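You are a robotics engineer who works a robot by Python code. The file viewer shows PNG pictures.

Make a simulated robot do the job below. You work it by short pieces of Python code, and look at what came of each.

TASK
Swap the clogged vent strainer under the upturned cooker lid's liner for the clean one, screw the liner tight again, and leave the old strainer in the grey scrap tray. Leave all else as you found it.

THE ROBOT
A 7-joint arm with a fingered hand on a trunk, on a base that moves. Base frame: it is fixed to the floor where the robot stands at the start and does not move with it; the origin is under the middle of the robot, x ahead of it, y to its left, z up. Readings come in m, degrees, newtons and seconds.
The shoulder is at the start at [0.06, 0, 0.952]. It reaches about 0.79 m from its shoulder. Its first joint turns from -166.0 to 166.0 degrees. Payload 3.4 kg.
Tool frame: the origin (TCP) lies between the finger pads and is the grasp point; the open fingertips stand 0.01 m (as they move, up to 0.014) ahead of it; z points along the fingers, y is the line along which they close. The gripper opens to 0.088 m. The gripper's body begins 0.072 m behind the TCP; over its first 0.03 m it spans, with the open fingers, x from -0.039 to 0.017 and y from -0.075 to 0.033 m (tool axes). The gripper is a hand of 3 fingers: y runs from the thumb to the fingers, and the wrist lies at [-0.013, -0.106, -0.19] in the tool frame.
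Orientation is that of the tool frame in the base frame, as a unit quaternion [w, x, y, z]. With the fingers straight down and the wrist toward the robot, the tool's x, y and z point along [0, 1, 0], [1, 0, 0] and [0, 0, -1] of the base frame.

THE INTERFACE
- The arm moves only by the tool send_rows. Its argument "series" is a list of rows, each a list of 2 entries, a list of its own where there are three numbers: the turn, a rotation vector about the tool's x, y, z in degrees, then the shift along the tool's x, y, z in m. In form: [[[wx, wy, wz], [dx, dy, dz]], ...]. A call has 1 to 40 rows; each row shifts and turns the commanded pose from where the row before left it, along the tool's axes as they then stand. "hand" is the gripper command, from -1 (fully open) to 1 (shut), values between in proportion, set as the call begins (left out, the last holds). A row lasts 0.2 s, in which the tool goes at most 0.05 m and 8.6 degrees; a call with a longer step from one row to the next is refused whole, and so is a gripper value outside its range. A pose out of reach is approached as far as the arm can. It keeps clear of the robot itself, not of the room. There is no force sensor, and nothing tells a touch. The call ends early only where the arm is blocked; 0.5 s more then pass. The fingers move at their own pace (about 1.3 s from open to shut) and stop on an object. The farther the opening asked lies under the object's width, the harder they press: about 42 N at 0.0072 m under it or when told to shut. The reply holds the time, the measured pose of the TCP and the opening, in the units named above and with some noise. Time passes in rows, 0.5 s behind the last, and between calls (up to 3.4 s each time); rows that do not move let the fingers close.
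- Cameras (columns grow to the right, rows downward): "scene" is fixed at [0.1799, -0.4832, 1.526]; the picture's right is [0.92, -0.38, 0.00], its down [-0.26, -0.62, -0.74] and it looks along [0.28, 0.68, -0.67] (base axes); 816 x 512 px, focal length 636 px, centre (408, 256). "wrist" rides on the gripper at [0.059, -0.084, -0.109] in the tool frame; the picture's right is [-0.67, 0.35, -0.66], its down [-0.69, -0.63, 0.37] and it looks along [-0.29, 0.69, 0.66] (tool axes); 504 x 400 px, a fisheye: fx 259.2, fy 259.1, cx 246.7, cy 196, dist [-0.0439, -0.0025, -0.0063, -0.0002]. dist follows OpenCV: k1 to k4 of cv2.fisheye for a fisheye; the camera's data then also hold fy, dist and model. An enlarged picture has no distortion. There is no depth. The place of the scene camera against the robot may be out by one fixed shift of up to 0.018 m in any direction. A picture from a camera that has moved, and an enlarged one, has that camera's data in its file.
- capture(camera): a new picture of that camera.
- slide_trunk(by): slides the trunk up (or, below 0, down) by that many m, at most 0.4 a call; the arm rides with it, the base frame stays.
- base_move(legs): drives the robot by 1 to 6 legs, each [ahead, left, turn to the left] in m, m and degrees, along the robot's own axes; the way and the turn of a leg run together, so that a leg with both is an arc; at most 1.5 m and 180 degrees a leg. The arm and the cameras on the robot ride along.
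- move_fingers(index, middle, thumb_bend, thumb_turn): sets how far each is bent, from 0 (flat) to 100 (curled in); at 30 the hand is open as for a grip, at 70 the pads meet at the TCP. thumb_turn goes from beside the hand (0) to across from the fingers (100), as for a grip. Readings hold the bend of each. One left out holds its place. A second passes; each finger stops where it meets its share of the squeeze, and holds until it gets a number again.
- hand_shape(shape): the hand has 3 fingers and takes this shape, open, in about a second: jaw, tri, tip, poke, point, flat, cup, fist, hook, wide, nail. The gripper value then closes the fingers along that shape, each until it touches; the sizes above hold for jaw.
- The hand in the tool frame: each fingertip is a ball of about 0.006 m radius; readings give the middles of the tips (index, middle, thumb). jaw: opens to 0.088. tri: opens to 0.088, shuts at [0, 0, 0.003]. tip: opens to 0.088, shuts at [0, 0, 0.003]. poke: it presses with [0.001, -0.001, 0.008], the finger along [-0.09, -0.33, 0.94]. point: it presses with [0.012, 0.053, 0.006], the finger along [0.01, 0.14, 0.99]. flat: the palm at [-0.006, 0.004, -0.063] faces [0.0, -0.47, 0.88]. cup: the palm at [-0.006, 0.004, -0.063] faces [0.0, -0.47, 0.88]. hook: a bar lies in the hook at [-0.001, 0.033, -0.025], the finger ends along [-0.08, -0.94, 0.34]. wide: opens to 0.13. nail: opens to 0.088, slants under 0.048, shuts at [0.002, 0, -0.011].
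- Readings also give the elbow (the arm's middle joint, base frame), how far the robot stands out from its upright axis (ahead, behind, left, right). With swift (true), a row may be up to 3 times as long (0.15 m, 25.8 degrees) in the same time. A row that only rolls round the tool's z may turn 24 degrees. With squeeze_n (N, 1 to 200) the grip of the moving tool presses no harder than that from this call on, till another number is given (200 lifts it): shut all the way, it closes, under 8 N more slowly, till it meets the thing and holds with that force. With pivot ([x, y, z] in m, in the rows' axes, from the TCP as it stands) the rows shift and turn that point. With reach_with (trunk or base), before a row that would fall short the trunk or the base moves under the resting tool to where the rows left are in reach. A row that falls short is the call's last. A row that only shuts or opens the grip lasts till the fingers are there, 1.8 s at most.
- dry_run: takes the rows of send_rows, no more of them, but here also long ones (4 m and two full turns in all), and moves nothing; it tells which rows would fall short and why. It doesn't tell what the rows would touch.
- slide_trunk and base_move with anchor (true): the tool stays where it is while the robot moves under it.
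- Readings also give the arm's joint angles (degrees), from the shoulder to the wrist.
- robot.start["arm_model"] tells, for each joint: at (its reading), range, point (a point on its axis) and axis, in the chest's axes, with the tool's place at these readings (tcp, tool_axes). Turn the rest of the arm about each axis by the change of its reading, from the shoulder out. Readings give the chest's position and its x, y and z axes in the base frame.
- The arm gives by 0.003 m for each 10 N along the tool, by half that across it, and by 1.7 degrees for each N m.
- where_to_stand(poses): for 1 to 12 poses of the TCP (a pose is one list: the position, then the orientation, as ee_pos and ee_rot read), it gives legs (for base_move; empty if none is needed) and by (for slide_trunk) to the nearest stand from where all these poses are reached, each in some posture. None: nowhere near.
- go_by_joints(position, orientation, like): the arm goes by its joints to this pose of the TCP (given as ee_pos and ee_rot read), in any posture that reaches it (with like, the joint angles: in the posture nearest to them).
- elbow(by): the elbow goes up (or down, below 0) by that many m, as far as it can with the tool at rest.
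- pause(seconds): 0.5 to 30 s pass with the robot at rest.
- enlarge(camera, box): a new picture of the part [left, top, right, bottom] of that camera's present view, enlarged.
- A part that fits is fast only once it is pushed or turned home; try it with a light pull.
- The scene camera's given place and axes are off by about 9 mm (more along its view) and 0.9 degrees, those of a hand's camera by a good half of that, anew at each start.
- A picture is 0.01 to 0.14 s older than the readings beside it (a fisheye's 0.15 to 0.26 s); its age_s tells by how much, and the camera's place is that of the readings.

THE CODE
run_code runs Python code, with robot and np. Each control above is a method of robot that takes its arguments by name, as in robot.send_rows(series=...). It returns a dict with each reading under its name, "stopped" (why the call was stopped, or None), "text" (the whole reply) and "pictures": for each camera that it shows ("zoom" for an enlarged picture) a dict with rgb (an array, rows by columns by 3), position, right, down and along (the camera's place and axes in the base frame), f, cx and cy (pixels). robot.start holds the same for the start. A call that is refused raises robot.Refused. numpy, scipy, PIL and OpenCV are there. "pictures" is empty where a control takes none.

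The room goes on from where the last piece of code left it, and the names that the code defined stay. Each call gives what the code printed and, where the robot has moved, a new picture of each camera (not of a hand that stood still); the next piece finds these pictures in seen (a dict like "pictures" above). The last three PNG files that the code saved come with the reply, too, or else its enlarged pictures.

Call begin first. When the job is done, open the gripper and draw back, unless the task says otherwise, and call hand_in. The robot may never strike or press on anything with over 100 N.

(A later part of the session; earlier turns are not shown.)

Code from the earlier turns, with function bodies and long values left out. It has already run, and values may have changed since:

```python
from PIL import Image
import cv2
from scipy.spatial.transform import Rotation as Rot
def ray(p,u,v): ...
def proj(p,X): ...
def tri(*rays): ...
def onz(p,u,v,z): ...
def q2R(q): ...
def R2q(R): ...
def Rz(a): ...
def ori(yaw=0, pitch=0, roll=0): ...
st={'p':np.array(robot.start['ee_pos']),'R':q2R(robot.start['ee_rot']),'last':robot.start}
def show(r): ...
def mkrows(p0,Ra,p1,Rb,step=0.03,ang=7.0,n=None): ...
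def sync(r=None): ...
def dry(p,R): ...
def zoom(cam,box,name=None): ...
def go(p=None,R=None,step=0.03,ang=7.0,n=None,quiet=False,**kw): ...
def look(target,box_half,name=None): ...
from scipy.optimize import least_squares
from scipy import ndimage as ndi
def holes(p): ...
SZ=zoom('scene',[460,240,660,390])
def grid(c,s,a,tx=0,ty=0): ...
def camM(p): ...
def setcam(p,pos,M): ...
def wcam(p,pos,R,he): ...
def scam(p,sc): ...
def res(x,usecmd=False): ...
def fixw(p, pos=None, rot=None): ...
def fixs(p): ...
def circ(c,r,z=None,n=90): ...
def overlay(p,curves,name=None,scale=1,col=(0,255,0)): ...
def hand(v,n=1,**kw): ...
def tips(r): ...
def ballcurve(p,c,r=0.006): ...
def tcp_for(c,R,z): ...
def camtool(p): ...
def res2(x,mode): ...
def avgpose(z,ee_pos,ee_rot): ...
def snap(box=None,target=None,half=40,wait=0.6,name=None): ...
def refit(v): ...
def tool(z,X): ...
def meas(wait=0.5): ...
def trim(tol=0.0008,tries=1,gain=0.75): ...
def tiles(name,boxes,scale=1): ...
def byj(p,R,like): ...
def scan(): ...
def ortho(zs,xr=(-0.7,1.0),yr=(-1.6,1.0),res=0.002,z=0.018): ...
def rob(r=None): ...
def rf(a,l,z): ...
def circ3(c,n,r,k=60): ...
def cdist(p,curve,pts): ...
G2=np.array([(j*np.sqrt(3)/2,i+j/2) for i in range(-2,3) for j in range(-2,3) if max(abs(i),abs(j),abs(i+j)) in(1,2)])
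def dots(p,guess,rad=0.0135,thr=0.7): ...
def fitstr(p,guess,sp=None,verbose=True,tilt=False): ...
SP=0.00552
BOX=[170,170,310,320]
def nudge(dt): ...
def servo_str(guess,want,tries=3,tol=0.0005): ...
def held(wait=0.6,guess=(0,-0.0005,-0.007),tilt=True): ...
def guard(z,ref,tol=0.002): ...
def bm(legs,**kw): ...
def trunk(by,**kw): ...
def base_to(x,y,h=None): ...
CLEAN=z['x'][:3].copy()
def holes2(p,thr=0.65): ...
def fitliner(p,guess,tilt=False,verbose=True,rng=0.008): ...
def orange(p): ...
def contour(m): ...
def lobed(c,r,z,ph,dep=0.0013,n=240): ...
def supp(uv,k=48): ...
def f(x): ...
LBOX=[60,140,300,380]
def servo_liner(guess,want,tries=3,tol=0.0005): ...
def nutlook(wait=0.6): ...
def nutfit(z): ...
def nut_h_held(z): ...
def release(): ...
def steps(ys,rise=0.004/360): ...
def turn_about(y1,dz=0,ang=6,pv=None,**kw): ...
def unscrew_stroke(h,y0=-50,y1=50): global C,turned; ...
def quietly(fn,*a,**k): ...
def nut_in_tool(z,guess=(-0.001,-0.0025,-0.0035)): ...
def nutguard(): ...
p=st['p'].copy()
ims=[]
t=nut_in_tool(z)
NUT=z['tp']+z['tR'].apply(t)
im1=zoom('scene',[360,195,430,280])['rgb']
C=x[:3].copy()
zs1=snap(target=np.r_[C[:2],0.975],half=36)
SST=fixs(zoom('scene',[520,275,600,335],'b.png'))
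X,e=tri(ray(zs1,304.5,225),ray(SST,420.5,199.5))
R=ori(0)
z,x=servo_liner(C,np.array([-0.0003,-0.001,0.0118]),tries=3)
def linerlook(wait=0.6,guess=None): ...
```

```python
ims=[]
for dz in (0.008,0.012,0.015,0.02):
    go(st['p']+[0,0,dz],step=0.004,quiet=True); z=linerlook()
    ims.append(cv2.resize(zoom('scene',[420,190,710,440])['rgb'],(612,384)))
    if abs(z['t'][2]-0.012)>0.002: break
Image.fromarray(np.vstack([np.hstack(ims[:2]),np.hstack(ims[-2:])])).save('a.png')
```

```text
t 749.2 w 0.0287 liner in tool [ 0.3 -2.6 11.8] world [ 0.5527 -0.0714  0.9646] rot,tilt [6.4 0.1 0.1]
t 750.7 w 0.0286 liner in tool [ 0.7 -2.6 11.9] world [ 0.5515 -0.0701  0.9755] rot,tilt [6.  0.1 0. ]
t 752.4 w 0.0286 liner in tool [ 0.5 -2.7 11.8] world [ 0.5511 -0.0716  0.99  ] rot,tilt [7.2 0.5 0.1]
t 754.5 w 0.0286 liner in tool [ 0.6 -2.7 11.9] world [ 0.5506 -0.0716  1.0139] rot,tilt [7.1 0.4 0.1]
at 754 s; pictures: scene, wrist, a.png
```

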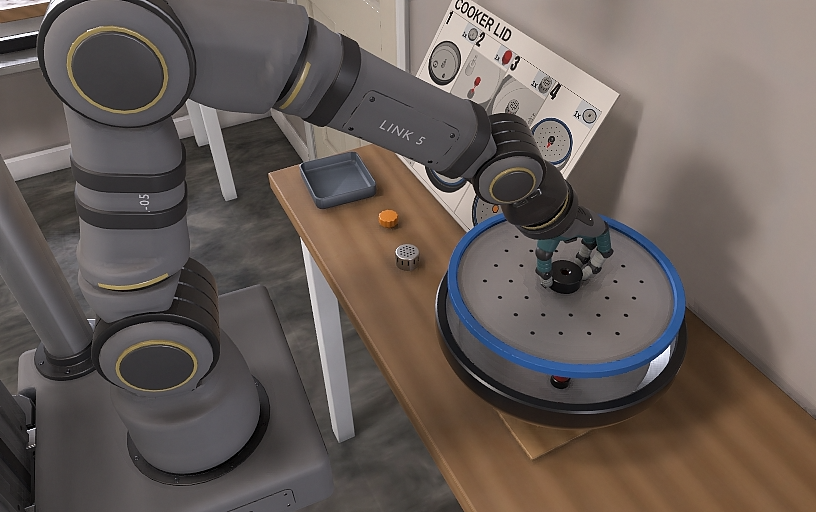

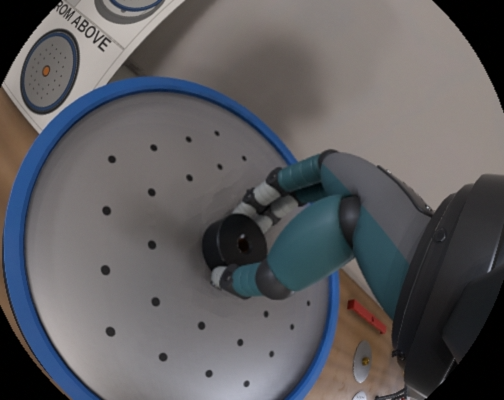

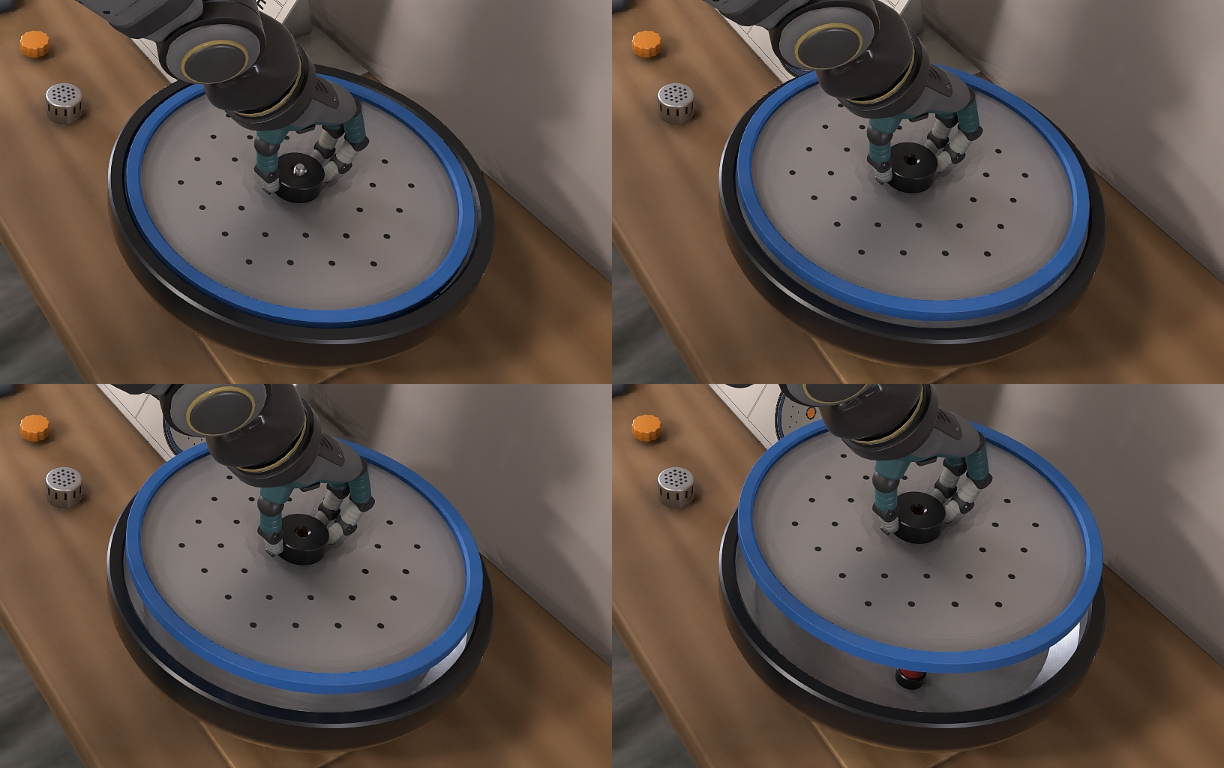

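```python
lref=z['t'].copy()
def lguard(wait=0.6):
    z=linerlook(wait)
    if np.linalg.norm(z['t']-lref)>0.003 or np.abs(np.degrees(z['liner'][4:6])).max()>3: raise RuntimeError('liner moved')
    return z
go(st['p']+[0,0,0.015],step=0.008,quiet=True)
go([0.565,-0.23,1.04],ori(-10),step=0.012,quiet=True); lguard(); print(st['last']['joint angles'],st['last']['elbow'])
go([0.585,-0.395,1.04],ori(-20),step=0.012,quiet=True); lguard(); print(st['last']['joint angles'],st['last']['elbow'])
dry([0.585,-0.395,0.875],ori(-20))
```

```text
t 760.1 w 0.0286 liner in tool [ 0.4 -3.  11.8] world [ 0.564  -0.2278  1.0289] rot,tilt [-2.5  1.3 -0.4]
[23.0, 12.1, -6.5, 106.5, 26.5, 28.2, -37.5] [0.2067, -0.0854, 1.3476]
t 763.9 w 0.0286 liner in tool [ 0.8 -3.  11.8] world [ 0.5841 -0.3933  1.0245] rot,tilt [-13.    1.1  -0.6]
[36.4, 34.7, -10.4, 74.7, 30.8, 39.4, -40.5] [0.2645, -0.1558, 1.2941]
every row is in reach
fingertips at the last pose, as now bent (base frame): [[0.606, -0.394, 0.869], [0.601, -0.408, 0.869], [0.561, -0.386, 0.869]]
at 764 s; pictures: scene, wrist, 1399_zoom.png, 1403_zoom.png
```

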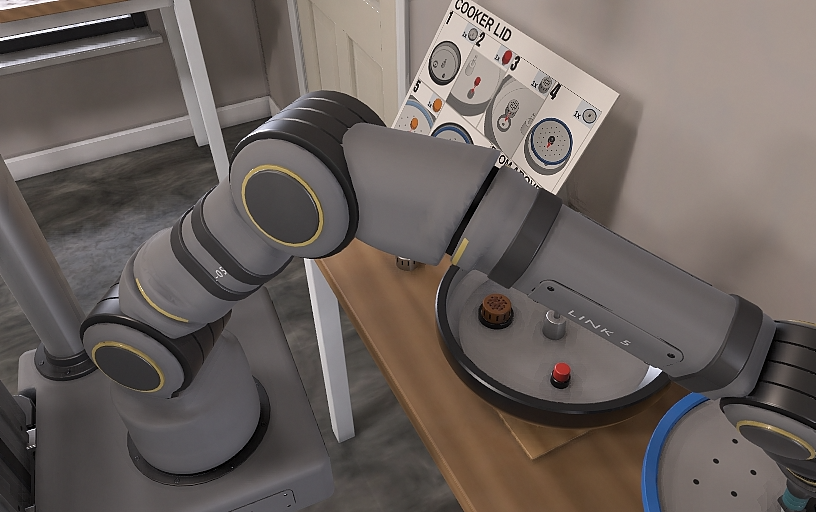

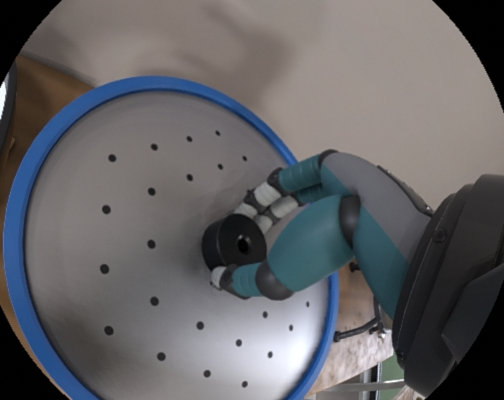

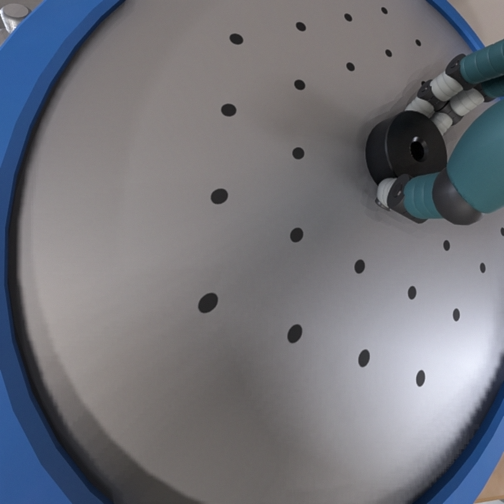

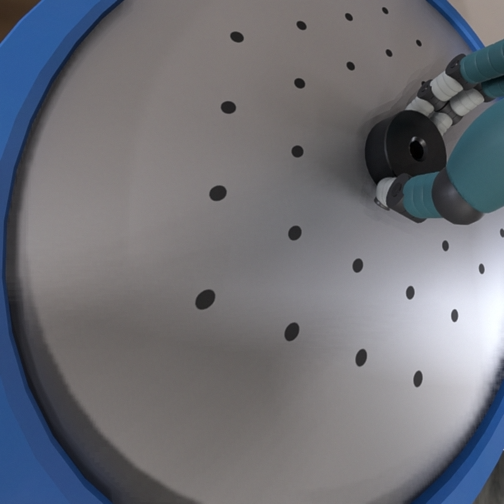

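```python
p=st['p'].copy()
p[2]=0.96; go(p,step=0.012,quiet=True); lguard(); print(st['last']['joint angles'],st['last']['elbow'])
p[2]=0.895; go(p,step=0.008,quiet=True); lguard(); print(st['last']['joint angles'],st['last']['elbow'])
for zt in (0.887,0.883,0.880,0.878):
    p[2]=zt; go(p,step=0.003,quiet=True); z=linerlook(); print('  cmd',zt,'tcp',z['tp'])
    if np.abs(np.degrees(z['liner'][4:6])).max()<0.3: break
```

```text
t 766.4 w 0.0286 liner in tool [ 0.8 -3.  11.9] world [ 0.5836 -0.3939  0.9453] rot,tilt [-13.    1.1  -0.6]
[39.9, 40.8, -5.0, 79.8, 35.4, 28.7, -48.3] [0.2758, -0.1731, 1.2758]
t 769.1 w 0.0285 liner in tool [ 0.5 -2.9 11.9] world [ 0.5849 -0.3946  0.8822] rot,tilt [-11.8   1.2  -0.5]
[43.8, 48.1, 0.6, 80.1, 38.4, 21.1, -54.8] [0.2858, -0.197, 1.2509]
t 770.8 w 0.0283 liner in tool [ 1.3 -3.  12. ] world [ 0.5834 -0.3925  0.8743] rot,tilt [-12.7   0.9  -0.5]
  cmd 0.887 tcp [ 0.5858 -0.3948  0.8863]
t 772.4 w 0.0283 liner in tool [ 1.3 -3.  12. ] world [ 0.5835 -0.3932  0.8697] rot,tilt [-12.7   0.9  -0.6]
  cmd 0.883 tcp [ 0.5858 -0.3954  0.8817]
t 773.6 w 0.0283 liner in tool [ 1.2 -3.  12. ] world [ 0.5848 -0.3938  0.8651] rot,tilt [-12.6   0.1   0. ]
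  cmd 0.88 tcp [ 0.5872 -0.3959  0.8772]
at 774 s; pictures: scene, wrist, 1417_zoom.png, 1421_zoom.png, 1425_zoom.png
```

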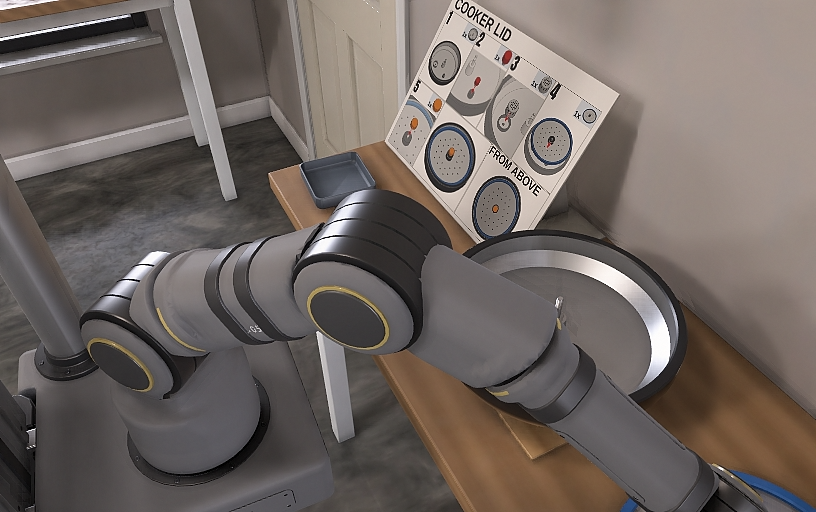

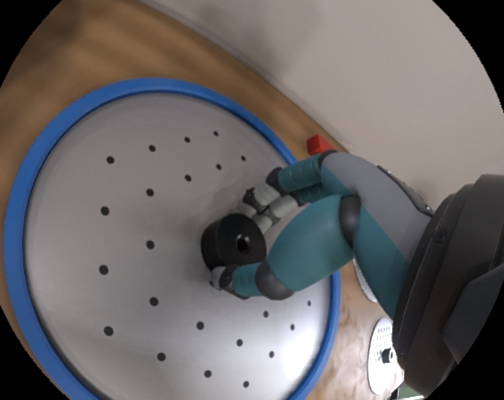

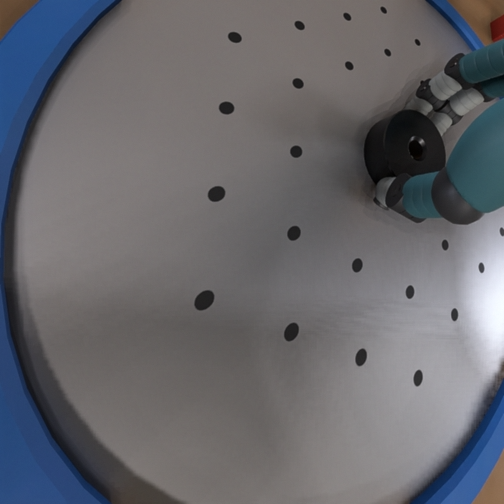

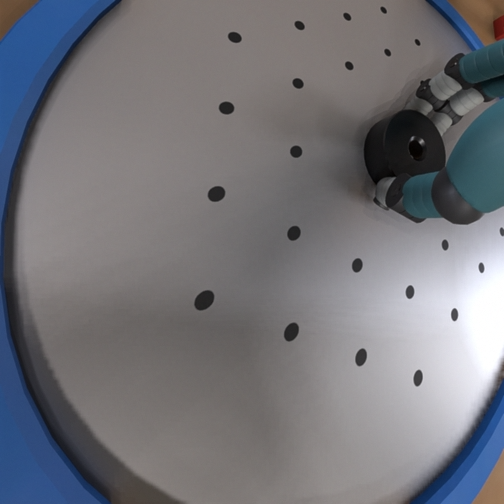

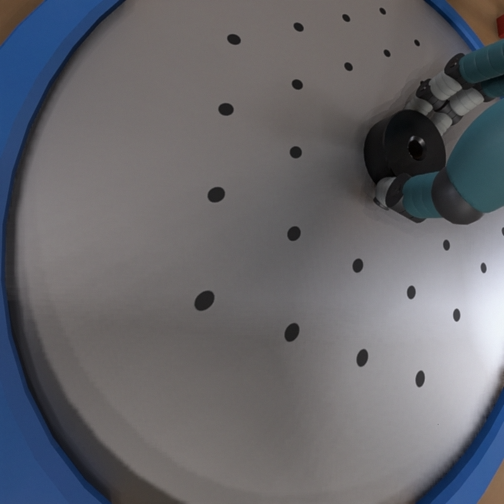

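```python
hand(-0.5,n=2); z=linerlook(); LIN=z['liner'].copy()
go(st['p']+[0,0,0.04],step=0.012,quiet=True)
go([0.56,-0.36,1.08],ori(-15),quiet=True)
SO=fixs(SZ); og=onz(fixs(robot.start['pictures']['scene']),495,301,0.945); print(og)
go([0.48,-0.10,1.09],ori(0),quiet=True)
OV=[]
for yaw in (-35,30):
    R=ori(yaw); go(og-R.apply([0.02,0.04,0.10]),R,quiet=True); print(st['last']['joint angles'])
    OV.append(snap(target=og-[0,0,0.008],half=36))
Image.fromarray(np.hstack([v['rgb'] for v in OV])).save('a.png')
```

```text
hand -0.5 w 0.0678 bend [40.0, 40.0, 39.0, 99.0] tips [[0.0078, 0.0385, 0.0028], [-0.0073, 0.0389, 0.003], [-0.0007, -0.0404, 0.0035]] pos [0.5855, -0.3949, 0.8783] None
t 775.7 w 0.0667 liner in tool [ 1.  -3.2 12.6] world [ 0.5839 -0.3931  0.8654] rot,tilt [-12.6   0.1   0. ]
[ 0.4995 -0.0131  0.945 ]
[39.4, -25.7, 51.5, 135.5, -13.1, 36.3, 58.9]
[-18.1, -11.9, -31.3, 131.0, 33.0, 35.2, -66.6]
at 787 s; pictures: scene, wrist, a.png
```

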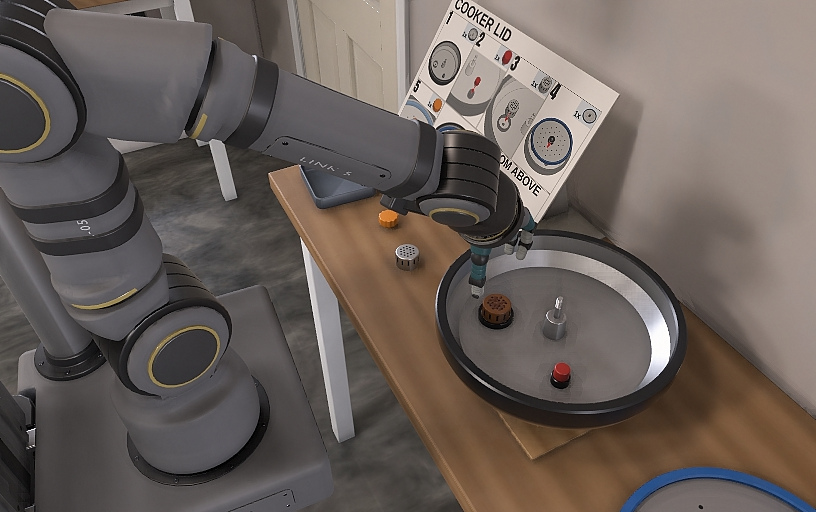

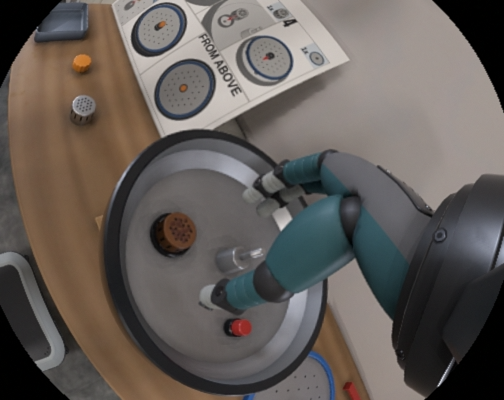

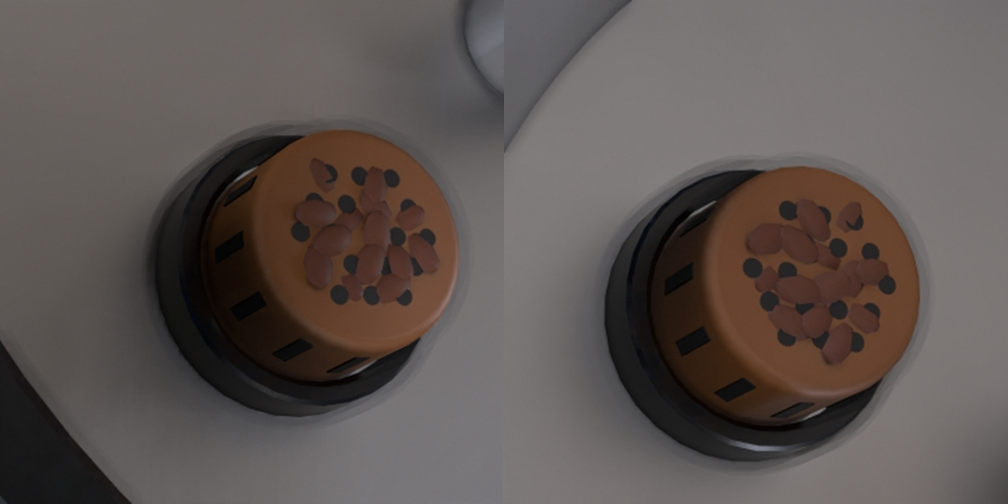

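```python
pts=[np.array([(300,232),(330,174),(391,179),(427,237),(404,297),(340,295)],float),np.array([(752,268),(789,210),(854,222),(887,285),(856,343),(786,337)],float)-[504,0]]
def fitcorners(v,pt,g):
    X=np.array([onz(v,a,b,g[2]) for a,b in pt]); an=np.arctan2(*(X-X.mean(0))[:,1::-1].T); a0=an[0]; k=np.round(((an-a0+np.pi)%(2*np.pi)-np.pi)/(np.pi/3))
    def f(x): return (proj(v,x[:3]+2*SP*np.c_[np.cos(x[3]+k*np.pi/3),np.sin(x[3]+k*np.pi/3),0*k])-pt).ravel()
    s=least_squares(f,np.r_[X.mean(0),a0],x_scale=[.001,.001,.001,.01]); print(s.x[:3],np.degrees(s.x[3])%60,np.sqrt(np.mean(s.fun**2))); return s.x
xs=[fitcorners(v,pt,og) for v,pt in zip(OV,pts)]
SOZ=fixs(zoom('scene',[465,280,525,335],'b.png'))
X,e=tri(ray(OV[0],*proj(OV[0],xs[0][:3])),ray(OV[1],*proj(OV[1],xs[1][:3])));print(X,e); OLD=X
Image.fromarray(np.hstack([overlay(v,[circ(X-[0,0,0.002],0.018),circ(X-[0,0,0.017],0.0225),circ(X-[0,0,0.025],0.0225),X]) for v in OV])).save('a.png')
overlay(SOZ,[circ(X-[0,0,0.002],0.018),circ(X-[0,0,0.017],0.0225),circ(X-[0,0,0.025],0.0225),X],'b.png');
```

```text
[ 0.4982 -0.023   0.9491] 35.33894157752927 0.6920659097919323
[ 0.4967 -0.0219  0.9496] 35.20198648440987 0.5710895354716711
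[ 0.4972 -0.0221  0.95  ] [0.0007, 0.0007]
at 787 s; pictures: a.png, b.png
```

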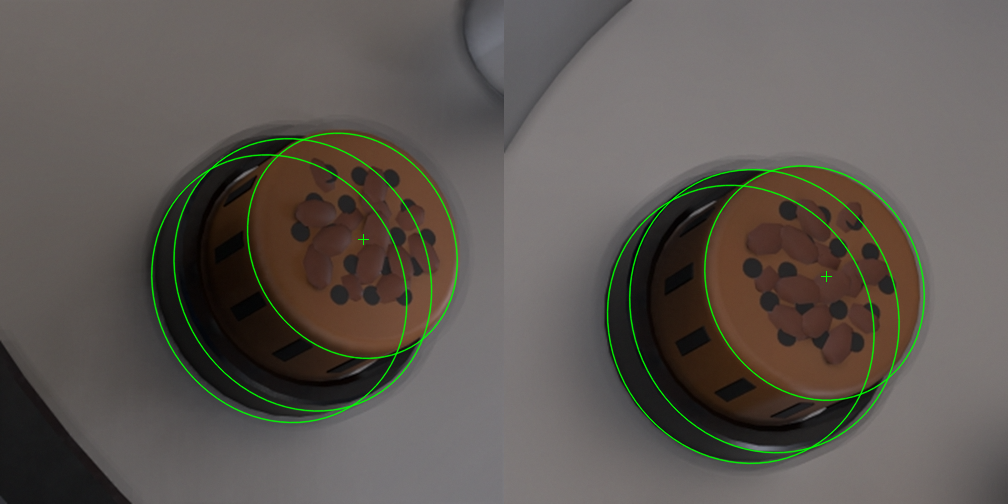

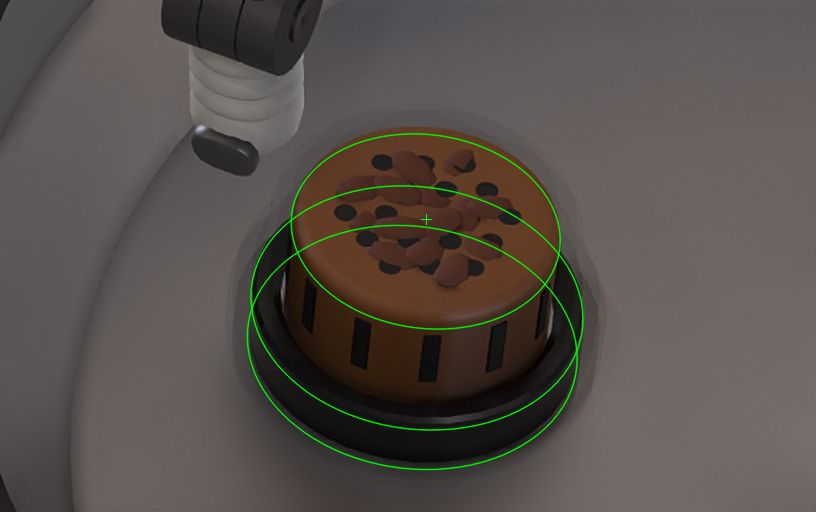

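```python
OLD=np.array([0.4974,-0.0223,0.9497]); OANG=xs[0][3]
hand(-0.3)
R=ori(35)
go(np.r_[OLD[:2],0.99],R,step=0.02,quiet=True); trim()
go(np.r_[OLD[:2],0.9465],R,step=0.008,quiet=True); trim()
ZO=snap(BOX); overlay(ZO,[circ(OLD-[0,0,0.002],0.018),OLD],'a.png',2); print(tool(ZO,OLD))
```

```text
hand -0.3 w 0.0588 bend [44.0, 44.0, 43.0, 99.0] tips [[0.0064, 0.0356, 0.0044], [-0.0075, 0.0338, 0.0034], [-0.0001, -0.0342, 0.0035]] pos [0.4736, -0.0506, 1.0417] None
at [ 0.4976 -0.0222  0.9887] err mm [ 0.2  0.1 -1.3] rot [0.07 0.21 0.09] J [-23.3, 1.8, -33.7, 130.0, 54.9, 31.9, -87.7] w 0.0594
at [ 0.4972 -0.0231  0.9461] err mm [-0.2 -0.8 -0.4] rot [0.06 0.23 0.09] J [-20.4, 9.5, -31.8, 131.9, 72.2, 31.0, -105.2] w 0.0594
[ 0.0004  0.0007 -0.0036]
at 795 s; pictures: scene, wrist, a.png
```

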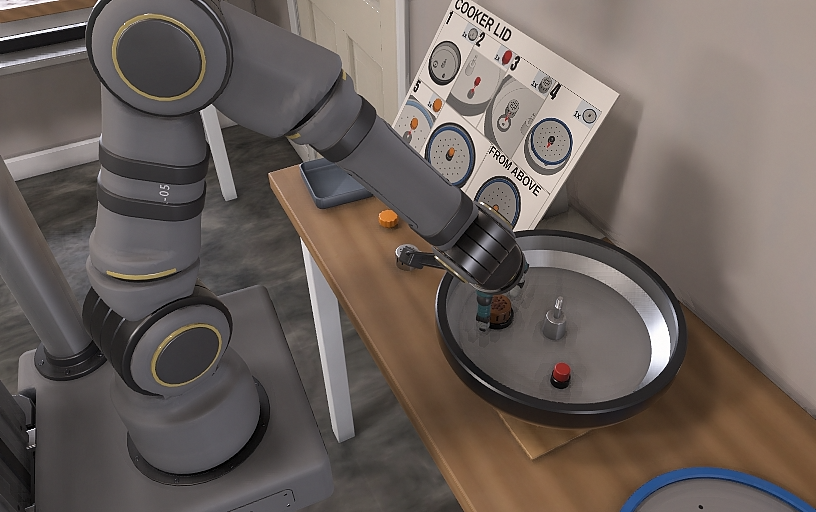

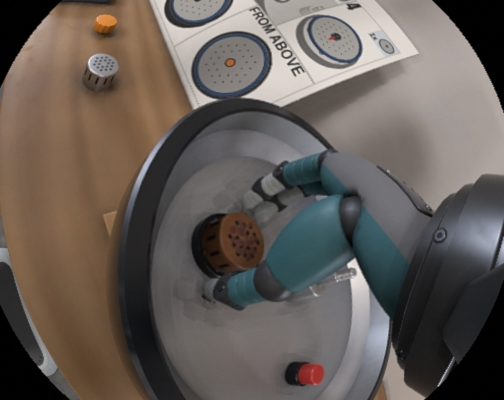

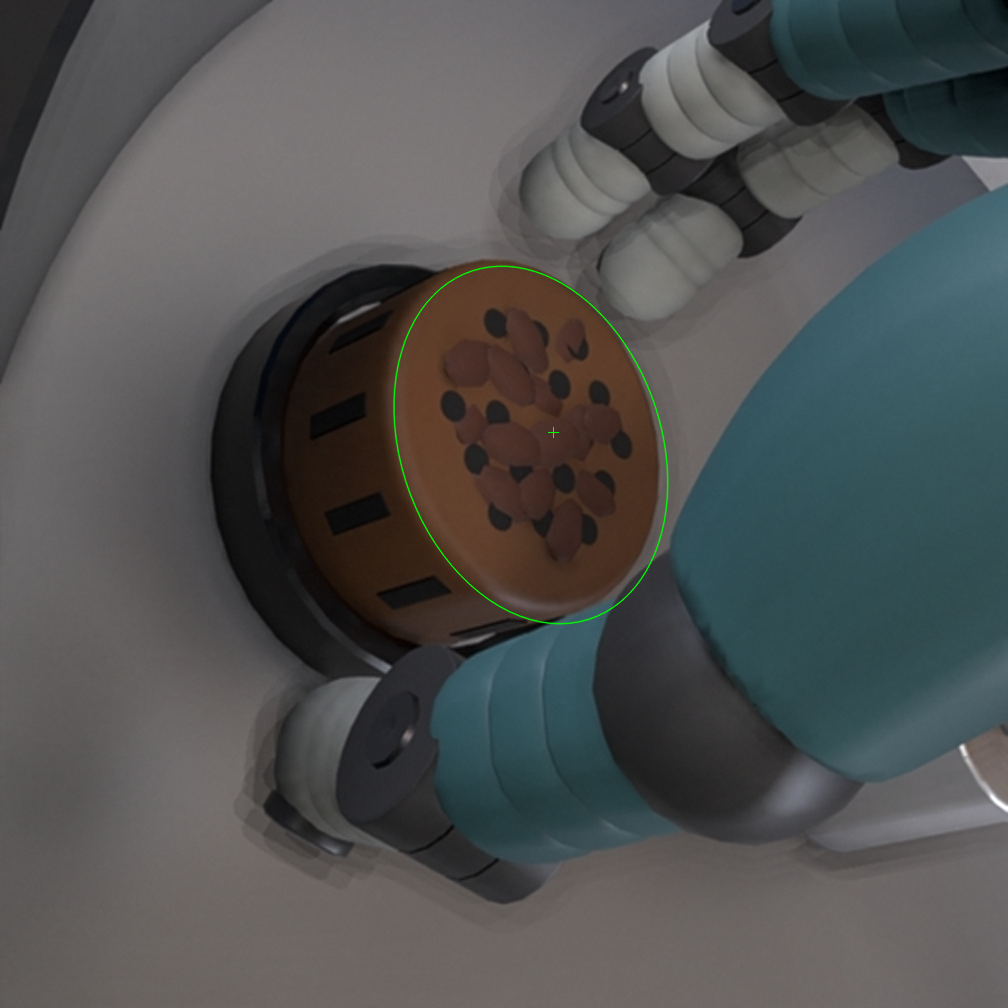

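```python
x=fitcorners(ZO,np.array([(453,406),(497,323),(577,346),(621,444),(586,529),(500,517)])/2,OLD); t=tool(ZO,x[:3]); print(t)
nudge(t-np.array([0,-0.0005,-0.0052]))
def oldfit(z,guess,ang=None):
    a=z['rgb'].astype(float); red=ndi.gaussian_filter((a[...,0]-a[...,2])/(a.sum(2)+10),2.0)
    best=None
    def cost(x):
        g=Rot.from_euler('z',x[3]).apply(np.c_[G2*SP,0*G2[:,0]])+x[:3]; uv=proj(z,g)
        return ndi.map_coordinates(red,[uv[:,1]-.5,uv[:,0]-.5],order=1,mode='nearest').mean()
    from scipy.optimize import minimize
    for an in np.radians(np.arange(0,60,5)):
        for dx in np.arange(-.003,.0031,.001):
            for dy in np.arange(-.003,.0031,.001):
                xx=np.r_[guess+np.array([dx,dy,0]),an]; c=cost(xx)
                if best is None or c<best[0]: best=(c,xx)
    sc=np.array([.001,.001,.001,.05]); s=minimize(lambda u:cost(best[1]+u*sc),np.zeros(4),method='Nelder-Mead',options=dict(initial_simplex=np.r_[np.zeros((1,4)),np.eye(4)*.5],xatol=.01,fatol=1e-6))
    x=best[1]+s.x*sc; z['t']=tool(z,x[:3]); print('t',z['r']['time_s'],'old in tool',(z['t']*1000).round(2),'world',x[:3],'cost',round(s.fun,3),'w',z['r']['gripper_width']); return x
oldfit(ZO,OLD)
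za=snap(BOX); oldfit(za,OLD)
hand(0.28,n=3,squeeze_n=6); zb=snap(BOX,wait=3); oldfit(zb,OLD)
go(st['p']+[0,0,0.003],quiet=True); zc=snap(BOX); oldfit(zc,OLD+[0,0,0.001])
Image.fromarray(np.hstack([za['rgb'],zb['rgb'],zc['rgb']])).save('a.png')
```

```text
[ 0.4966 -0.0213  0.9492] 35.50597286857516 0.4495277463870832
[ 0.0018  0.0006 -0.0031]
t 795.1 old in tool [ 2.7  -0.86 -4.91] world [ 0.4948 -0.0213  0.951 ] cost 0.08 w 0.0594
t 796.5 old in tool [ 0.78 -1.38 -6.09] world [ 0.4953 -0.0212  0.9509] cost 0.082 w 0.0594
hand 0.28 w 0.0323 bend [55.0, 55.0, 55.0, 100.0] tips [[0.0069, 0.0221, 0.0027], [-0.0078, 0.0209, 0.0027], [-0.0001, -0.0231, 0.0034]] pos [0.4967, -0.0217, 0.9438] None
t 800.9 old in tool [ 0.45 -0.52 -5.92] world [ 0.4962 -0.021   0.9506] cost 0.078 w 0.0317
t 802.2 old in tool [ 1.28 -7.41 -7.36] world [ 0.4906 -0.0239  0.9553] cost 0.073 w 0.0328
at 802 s; pictures: scene, wrist, a.png
```

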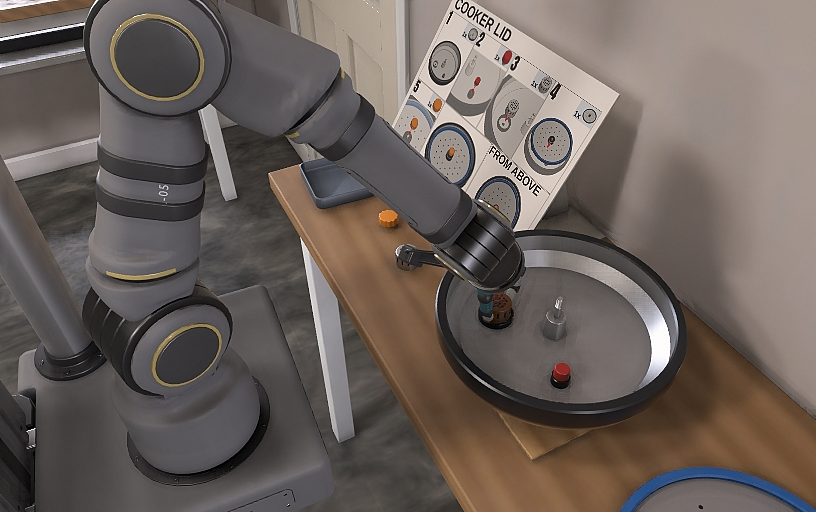

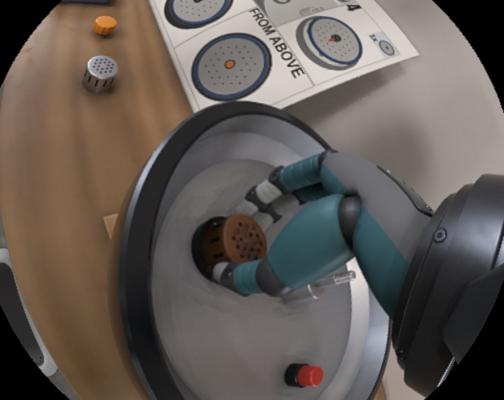

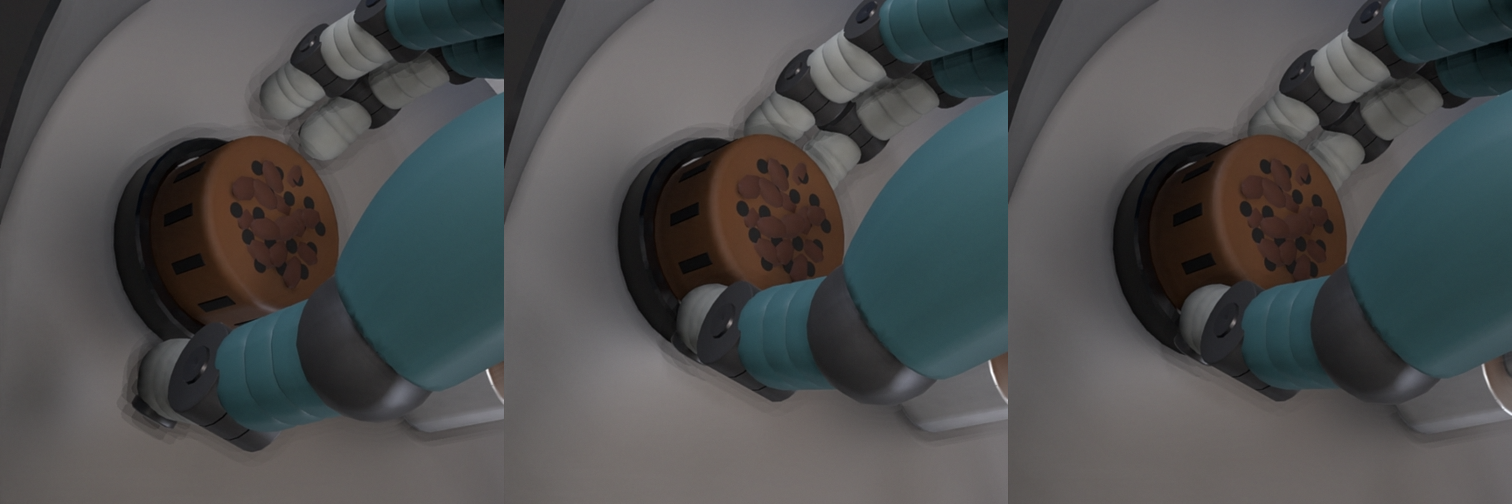

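```python
TPL=zc['rgb'][155:275,225:330].copy()
def tguard(tol=10):
    z=snap(BOX); g=lambda a:cv2.cvtColor(a,cv2.COLOR_RGB2GRAY).astype(np.float32)
    m=cv2.matchTemplate(g(z['rgb']),g(TPL),cv2.TM_CCOEFF_NORMED); _,mx,_,loc=cv2.minMaxLoc(m); d=np.array(loc)-[225,155]
    print('t',z['r']['time_s'],'shift px',d,'score',round(mx,2),'w',z['r']['gripper_width'],'tcp',z['tp'],'J',z['r']['joint angles'])
    if np.abs(d).max()>tol or z['r']['gripper_width']<0.028: raise RuntimeError('grip changed')
    return z
go(st['p']+[0,0,0.012],step=0.003,quiet=True); za=tguard()
go(st['p']+[0,0,0.03],step=0.008,quiet=True); zb=tguard()
go(st['p']+[0,0,0.04],step=0.012,quiet=True); zc=tguard()
Image.fromarray(np.hstack([za['rgb'],zb['rgb'],zc['rgb']])).save('a.png')
go([0.47,0.18,1.04],ori(38),step=0.012,quiet=True); tguard()
go([0.42,0.415,1.035],ori(45),step=0.012,quiet=True); z=tguard()
```

```text
t 804.3 shift px [-2 -1] score 0.96 w 0.0314 tcp [ 0.4966 -0.0202  0.9587] J [-21.5, 6.9, -32.1, 131.7, 67.0, 30.6, -99.6]
t 806.3 shift px [-1 -2] score 0.92 w 0.0318 tcp [ 0.4965 -0.0207  0.9891] J [-22.8, 1.4, -32.7, 130.3, 54.6, 31.5, -87.1]
t 808.4 shift px [1 1] score 0.96 w 0.0331 tcp [ 0.4981 -0.0192  1.0287] J [-22.6, -4.1, -31.5, 127.0, 41.1, 34.9, -73.1]
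t 813.5 shift px [-2 -1] score 0.93 w 0.0304 tcp [0.4712 0.1841 1.0397] J [-32.3, -1.2, -3.8, 122.5, 13.3, 22.6, -19.1]
t 819.3 shift px [-3 -1] score 0.89 w 0.0334 tcp [0.4195 0.4176 1.0334] J [-56.4, 26.0, 1.8, 87.8, -18.2, 31.1, 26.7]
at 819 s; pictures: scene, wrist, a.png
```

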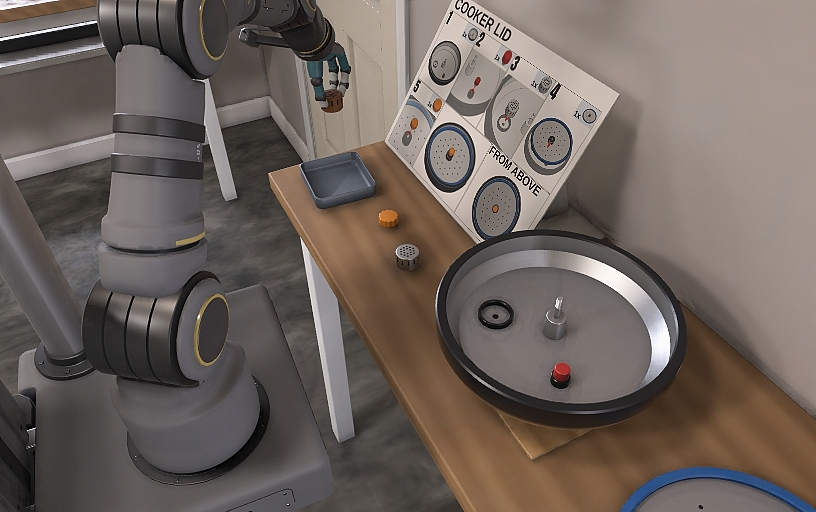

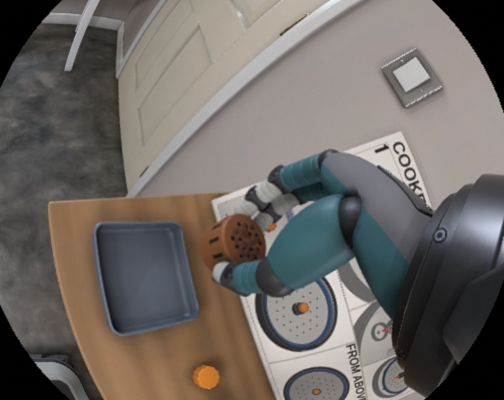

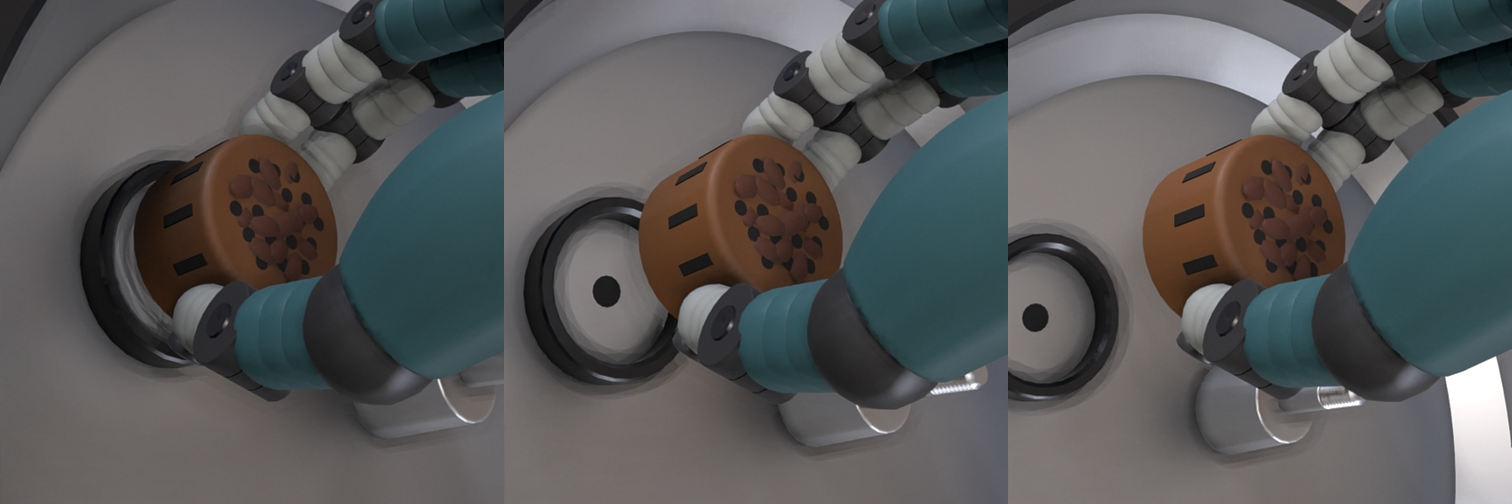

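```python
TC=np.array([onz(z['full'],u,v,0.883) for u,v in [(96,222),(184,222),(199,320),(114,336)]]); print(TC,TC.mean(0))
tcn=TC.mean(0)
go([tcn[0],tcn[1],1.035],ori(45),step=0.012,quiet=True)
trunk(-0.13); z=tguard()
p=st['p'].copy(); p[2]=0.888; go(p,ori(45),step=0.006,quiet=True); trim(); tguard()
ims=[]
for zt in (0.8845,0.8825):
    p[2]=zt; go(p,quiet=True); z=tguard(); ims.append(z['rgb'])
Image.fromarray(np.hstack(ims)).save('a.png'); zoom('scene',[290,130,390,215],'b.png');
```

```text
[[0.3628 0.4764 0.883 ]
 [0.4734 0.4758 0.883 ]
 [0.4651 0.356  0.883 ]
 [0.3613 0.3582 0.883 ]] [0.4156 0.4166 0.883 ]
trunk [0.0642, -0.0491, 0.9691] tcp [0.4166, 0.4174, 0.9044] None
t 822.8 shift px [-4 -2] score 0.86 w 0.0288 tcp [0.4161 0.418  0.9041] J [-58.2, 25.9, 0.1, 88.1, -17.4, 30.9, 26.7]
at [0.4157 0.4183 0.889 ] err mm [-0.9  0.9  1. ] rot [ 0.16  0.15 -0.04] J [-58.7, 27.0, -0.6, 89.5, -18.2, 28.4, 27.9] w 0.0321
t 826.6 shift px [-4 -2] score 0.89 w 0.0322 tcp [0.4157 0.4183 0.889 ] J [-58.7, 27.0, -0.6, 89.5, -18.2, 28.4, 27.9]
t 827.9 shift px [-3 -1] score 0.92 w 0.0318 tcp [0.4161 0.4181 0.8856] J [-58.8, 27.3, -0.7, 89.8, -18.4, 28.0, 28.2]
t 829.1 shift px [ 2 -2] score 0.9 w 0.0311 tcp [0.4157 0.4185 0.8838] J [-59.0, 27.4, -0.9, 89.9, -18.6, 27.7, 28.5]
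at 829 s; pictures: scene, wrist, a.png, b.png
```

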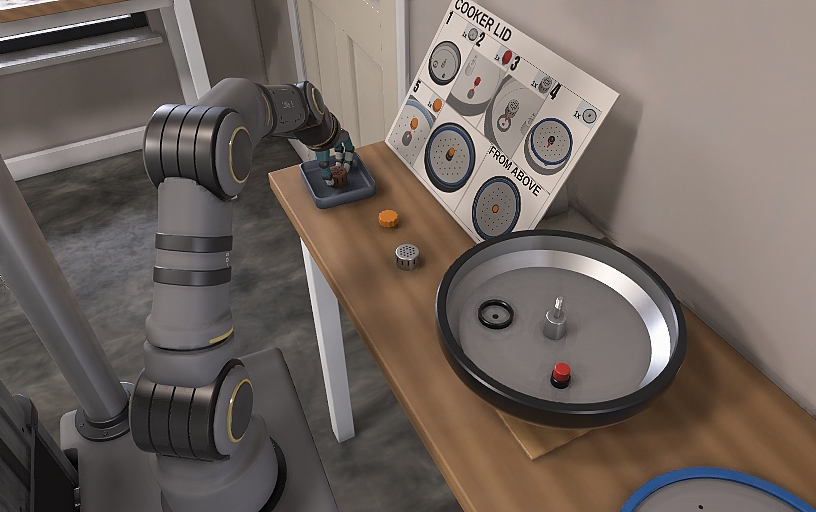

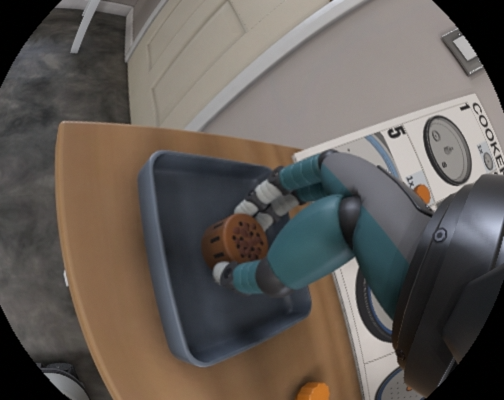

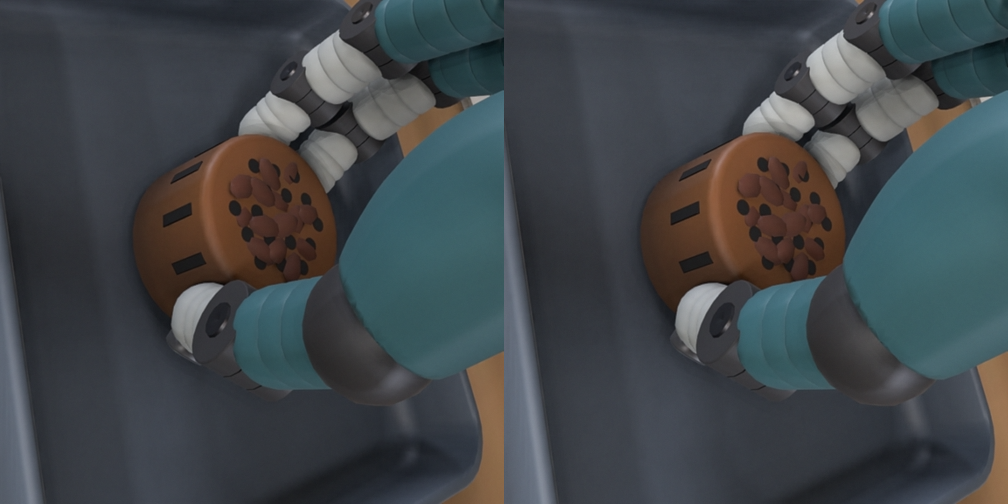

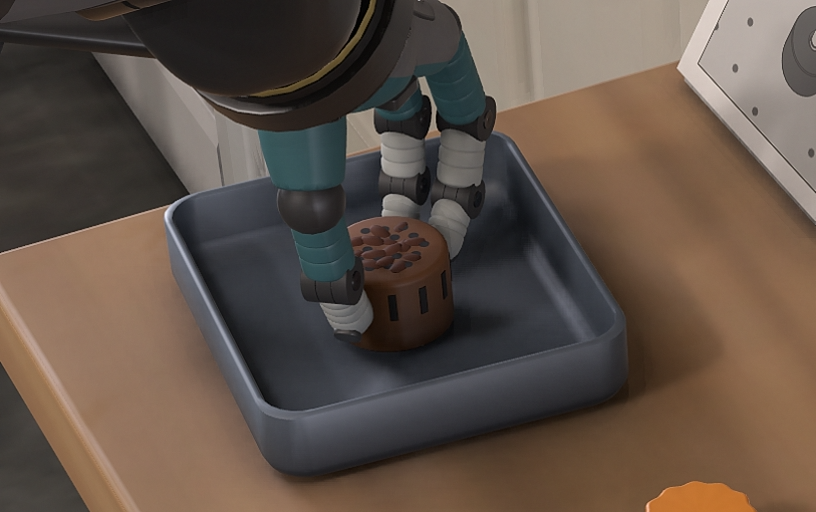

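```python
hand(-0.2,n=2)
go(st['p']+[0,0,0.06],step=0.012,quiet=True)
R=ori(30)
go(np.r_[CLEAN[:2],0.945],R,step=0.025,quiet=True); hand(-0.35); print(st['last']['joint angles'])
go(np.r_[CLEAN[:2],0.905],R,step=0.012,quiet=True); trim()
go(np.r_[CLEAN[:2],0.882],R,step=0.008,quiet=True)
z,x=servo_str(CLEAN,np.array([0,-0.0005,-0.0052]),tol=0.0004,tries=4); print(st['last']['joint angles'])
Image.fromarray(z['rgb']).save('a.png')
```

```text
hand -0.2 w 0.0539 bend [45.0, 46.0, 46.0, 100.0] tips [[0.0069, 0.0338, 0.0022], [-0.0068, 0.0331, 0.003], [0.0005, -0.0327, 0.0025]] pos [0.4147, 0.4178, 0.883] None
hand -0.35 w 0.059 bend [43.0, 43.0, 43.0, 99.0] tips [[0.0071, 0.0355, 0.0026], [-0.0064, 0.0348, 0.0018], [0.0001, -0.0368, 0.0032]] pos [0.4547, 0.1795, 0.9465] None
[-41.4, -7.9, -8.6, 121.9, -6.5, 29.5, 8.2]
at [0.456  0.1799 0.905 ] err mm [ 1.1  0.8 -0. ] rot [ 0.   -0.16 -0.24] J [-40.6, -4.4, -8.2, 126.8, -7.6, 20.8, 10.0] w 0.0597
in tool mm [-0.22  0.24 -3.43] world [0.4555 0.1799 0.8844]
in tool mm [ 0.5  -0.87 -4.52] world [0.4543 0.1789 0.8849]
in tool mm [-0.35 -0.8  -4.88] world [0.455  0.1795 0.8844]
[-40.2, -1.5, -7.8, 129.0, -8.6, 15.8, 11.4]
at 841 s; pictures: scene, wrist, a.png
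```

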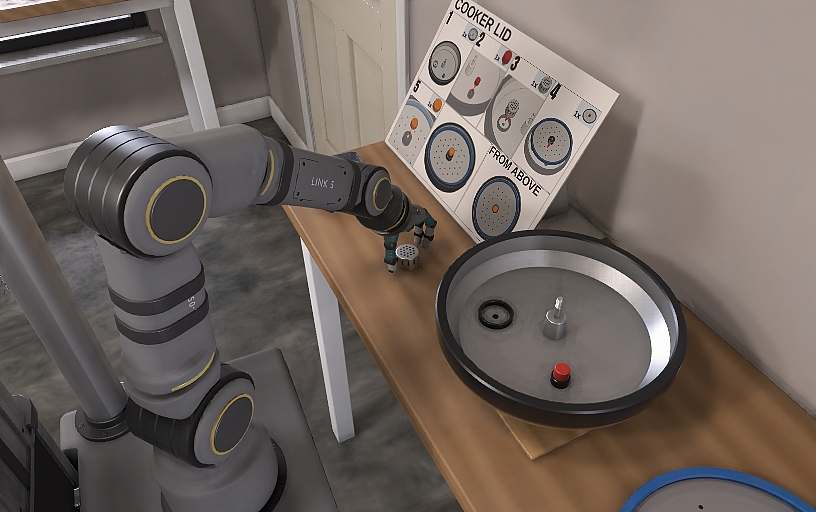

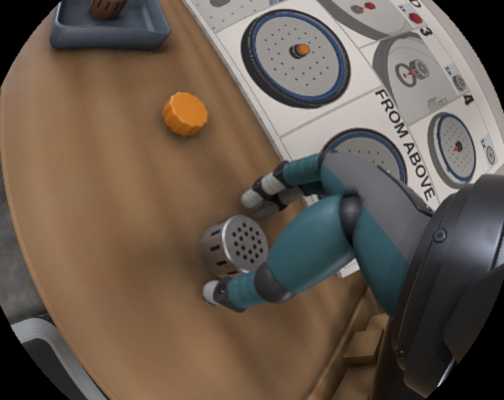

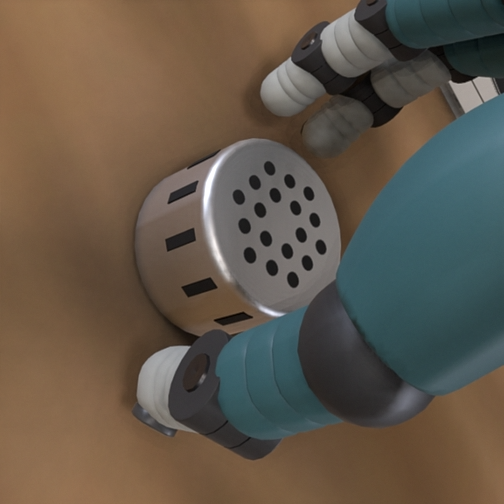

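```python
hand(0.28,n=3,squeeze_n=6)
g0=(0,0,-0.005)
held(4,g0)
go(st['p']+[0,0,0.008],step=0.004,quiet=True); z=held(0.6,g0); ref=z['t']
z=held(3,g0); guard(z,ref)
go(st['p']+[0,0,0.02],step=0.008,quiet=True); guard(held(0.6,g0),ref)
trunk(0.125); guard(held(0.6,g0),ref)
R=ori(35)
go([0.48,0.07,1.035],R,step=0.012,quiet=True); guard(held(0.6,g0),ref)
go([OLD[0],OLD[1],1.03],R,step=0.012,quiet=True); guard(held(0.6,g0),ref)
go([OLD[0],OLD[1],0.99],R,step=0.01,quiet=True); trim(); z=held(0.6,g0); guard(z,ref); ZS1=z
Image.fromarray(z['rgb']).save('a.png')
```

```text
hand 0.28 w 0.0315 bend [57.0, 56.0, 55.0, 100.0] tips [[0.0078, 0.0204, 0.0032], [-0.0074, 0.0208, 0.0034], [0.0002, -0.0229, 0.002]] pos [0.455, 0.181, 0.88] None
t 847.2 held at [-0.48 -0.2  -4.74] tilt [0.3 0.1] w 0.0311 [56.0, 56.0, 55.0, 100.0] tcp [0.4555 0.1801 0.8796]
t 848.5 held at [-0.58 -0.12 -4.52] tilt [0.7 0.4] w 0.0308 [56.0, 56.0, 55.0, 100.0] tcp [0.4562 0.1799 0.8872]
t 851.5 held at [-0.58 -0.12 -4.52] tilt [0.7 0.4] w 0.0308 [56.0, 56.0, 55.0, 100.0] tcp [0.4562 0.1799 0.8872]
t 853.0 held at [-0.59 -0.11 -4.5 ] tilt [0.8 0.4] w 0.0308 [56.0, 56.0, 55.0, 100.0] tcp [0.4546 0.1792 0.9067]
trunk [0.0651, -0.0497, 1.0938] tcp [0.4556, 0.1801, 1.0311] None
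t 855.8 held at [-0.62 -0.06 -4.44] tilt [0.9 0.4] w 0.0308 [56.0, 56.0, 55.0, 100.0] tcp [0.4547 0.1804 1.032 ]
t 858.9 held at [-0.58 -0.1  -4.46] tilt [0.3 0.2] w 0.0308 [56.0, 56.0, 55.0, 100.0] tcp [0.4803 0.0714 1.0366]
t 861.6 held at [-0.55 -0.11 -4.44] tilt [0.2 0.1] w 0.0308 [56.0, 56.0, 55.0, 100.0] tcp [ 0.4977 -0.022   1.032 ]
at [ 0.4968 -0.0211  0.991 ] err mm [-0.6  1.2  1. ] rot [0.07 0.31 0.25] J [-43.9, 0.7, -54.2, 129.6, 52.3, 32.6, -85.2] w 0.0308
t 865.1 held at [-0.55 -0.07 -4.39] tilt [0.1 0. ] w 0.0308 [56.0, 56.0, 55.0, 100.0] tcp [ 0.4968 -0.0211  0.991 ]
at 865 s; pictures: scene, wrist, a.png
```

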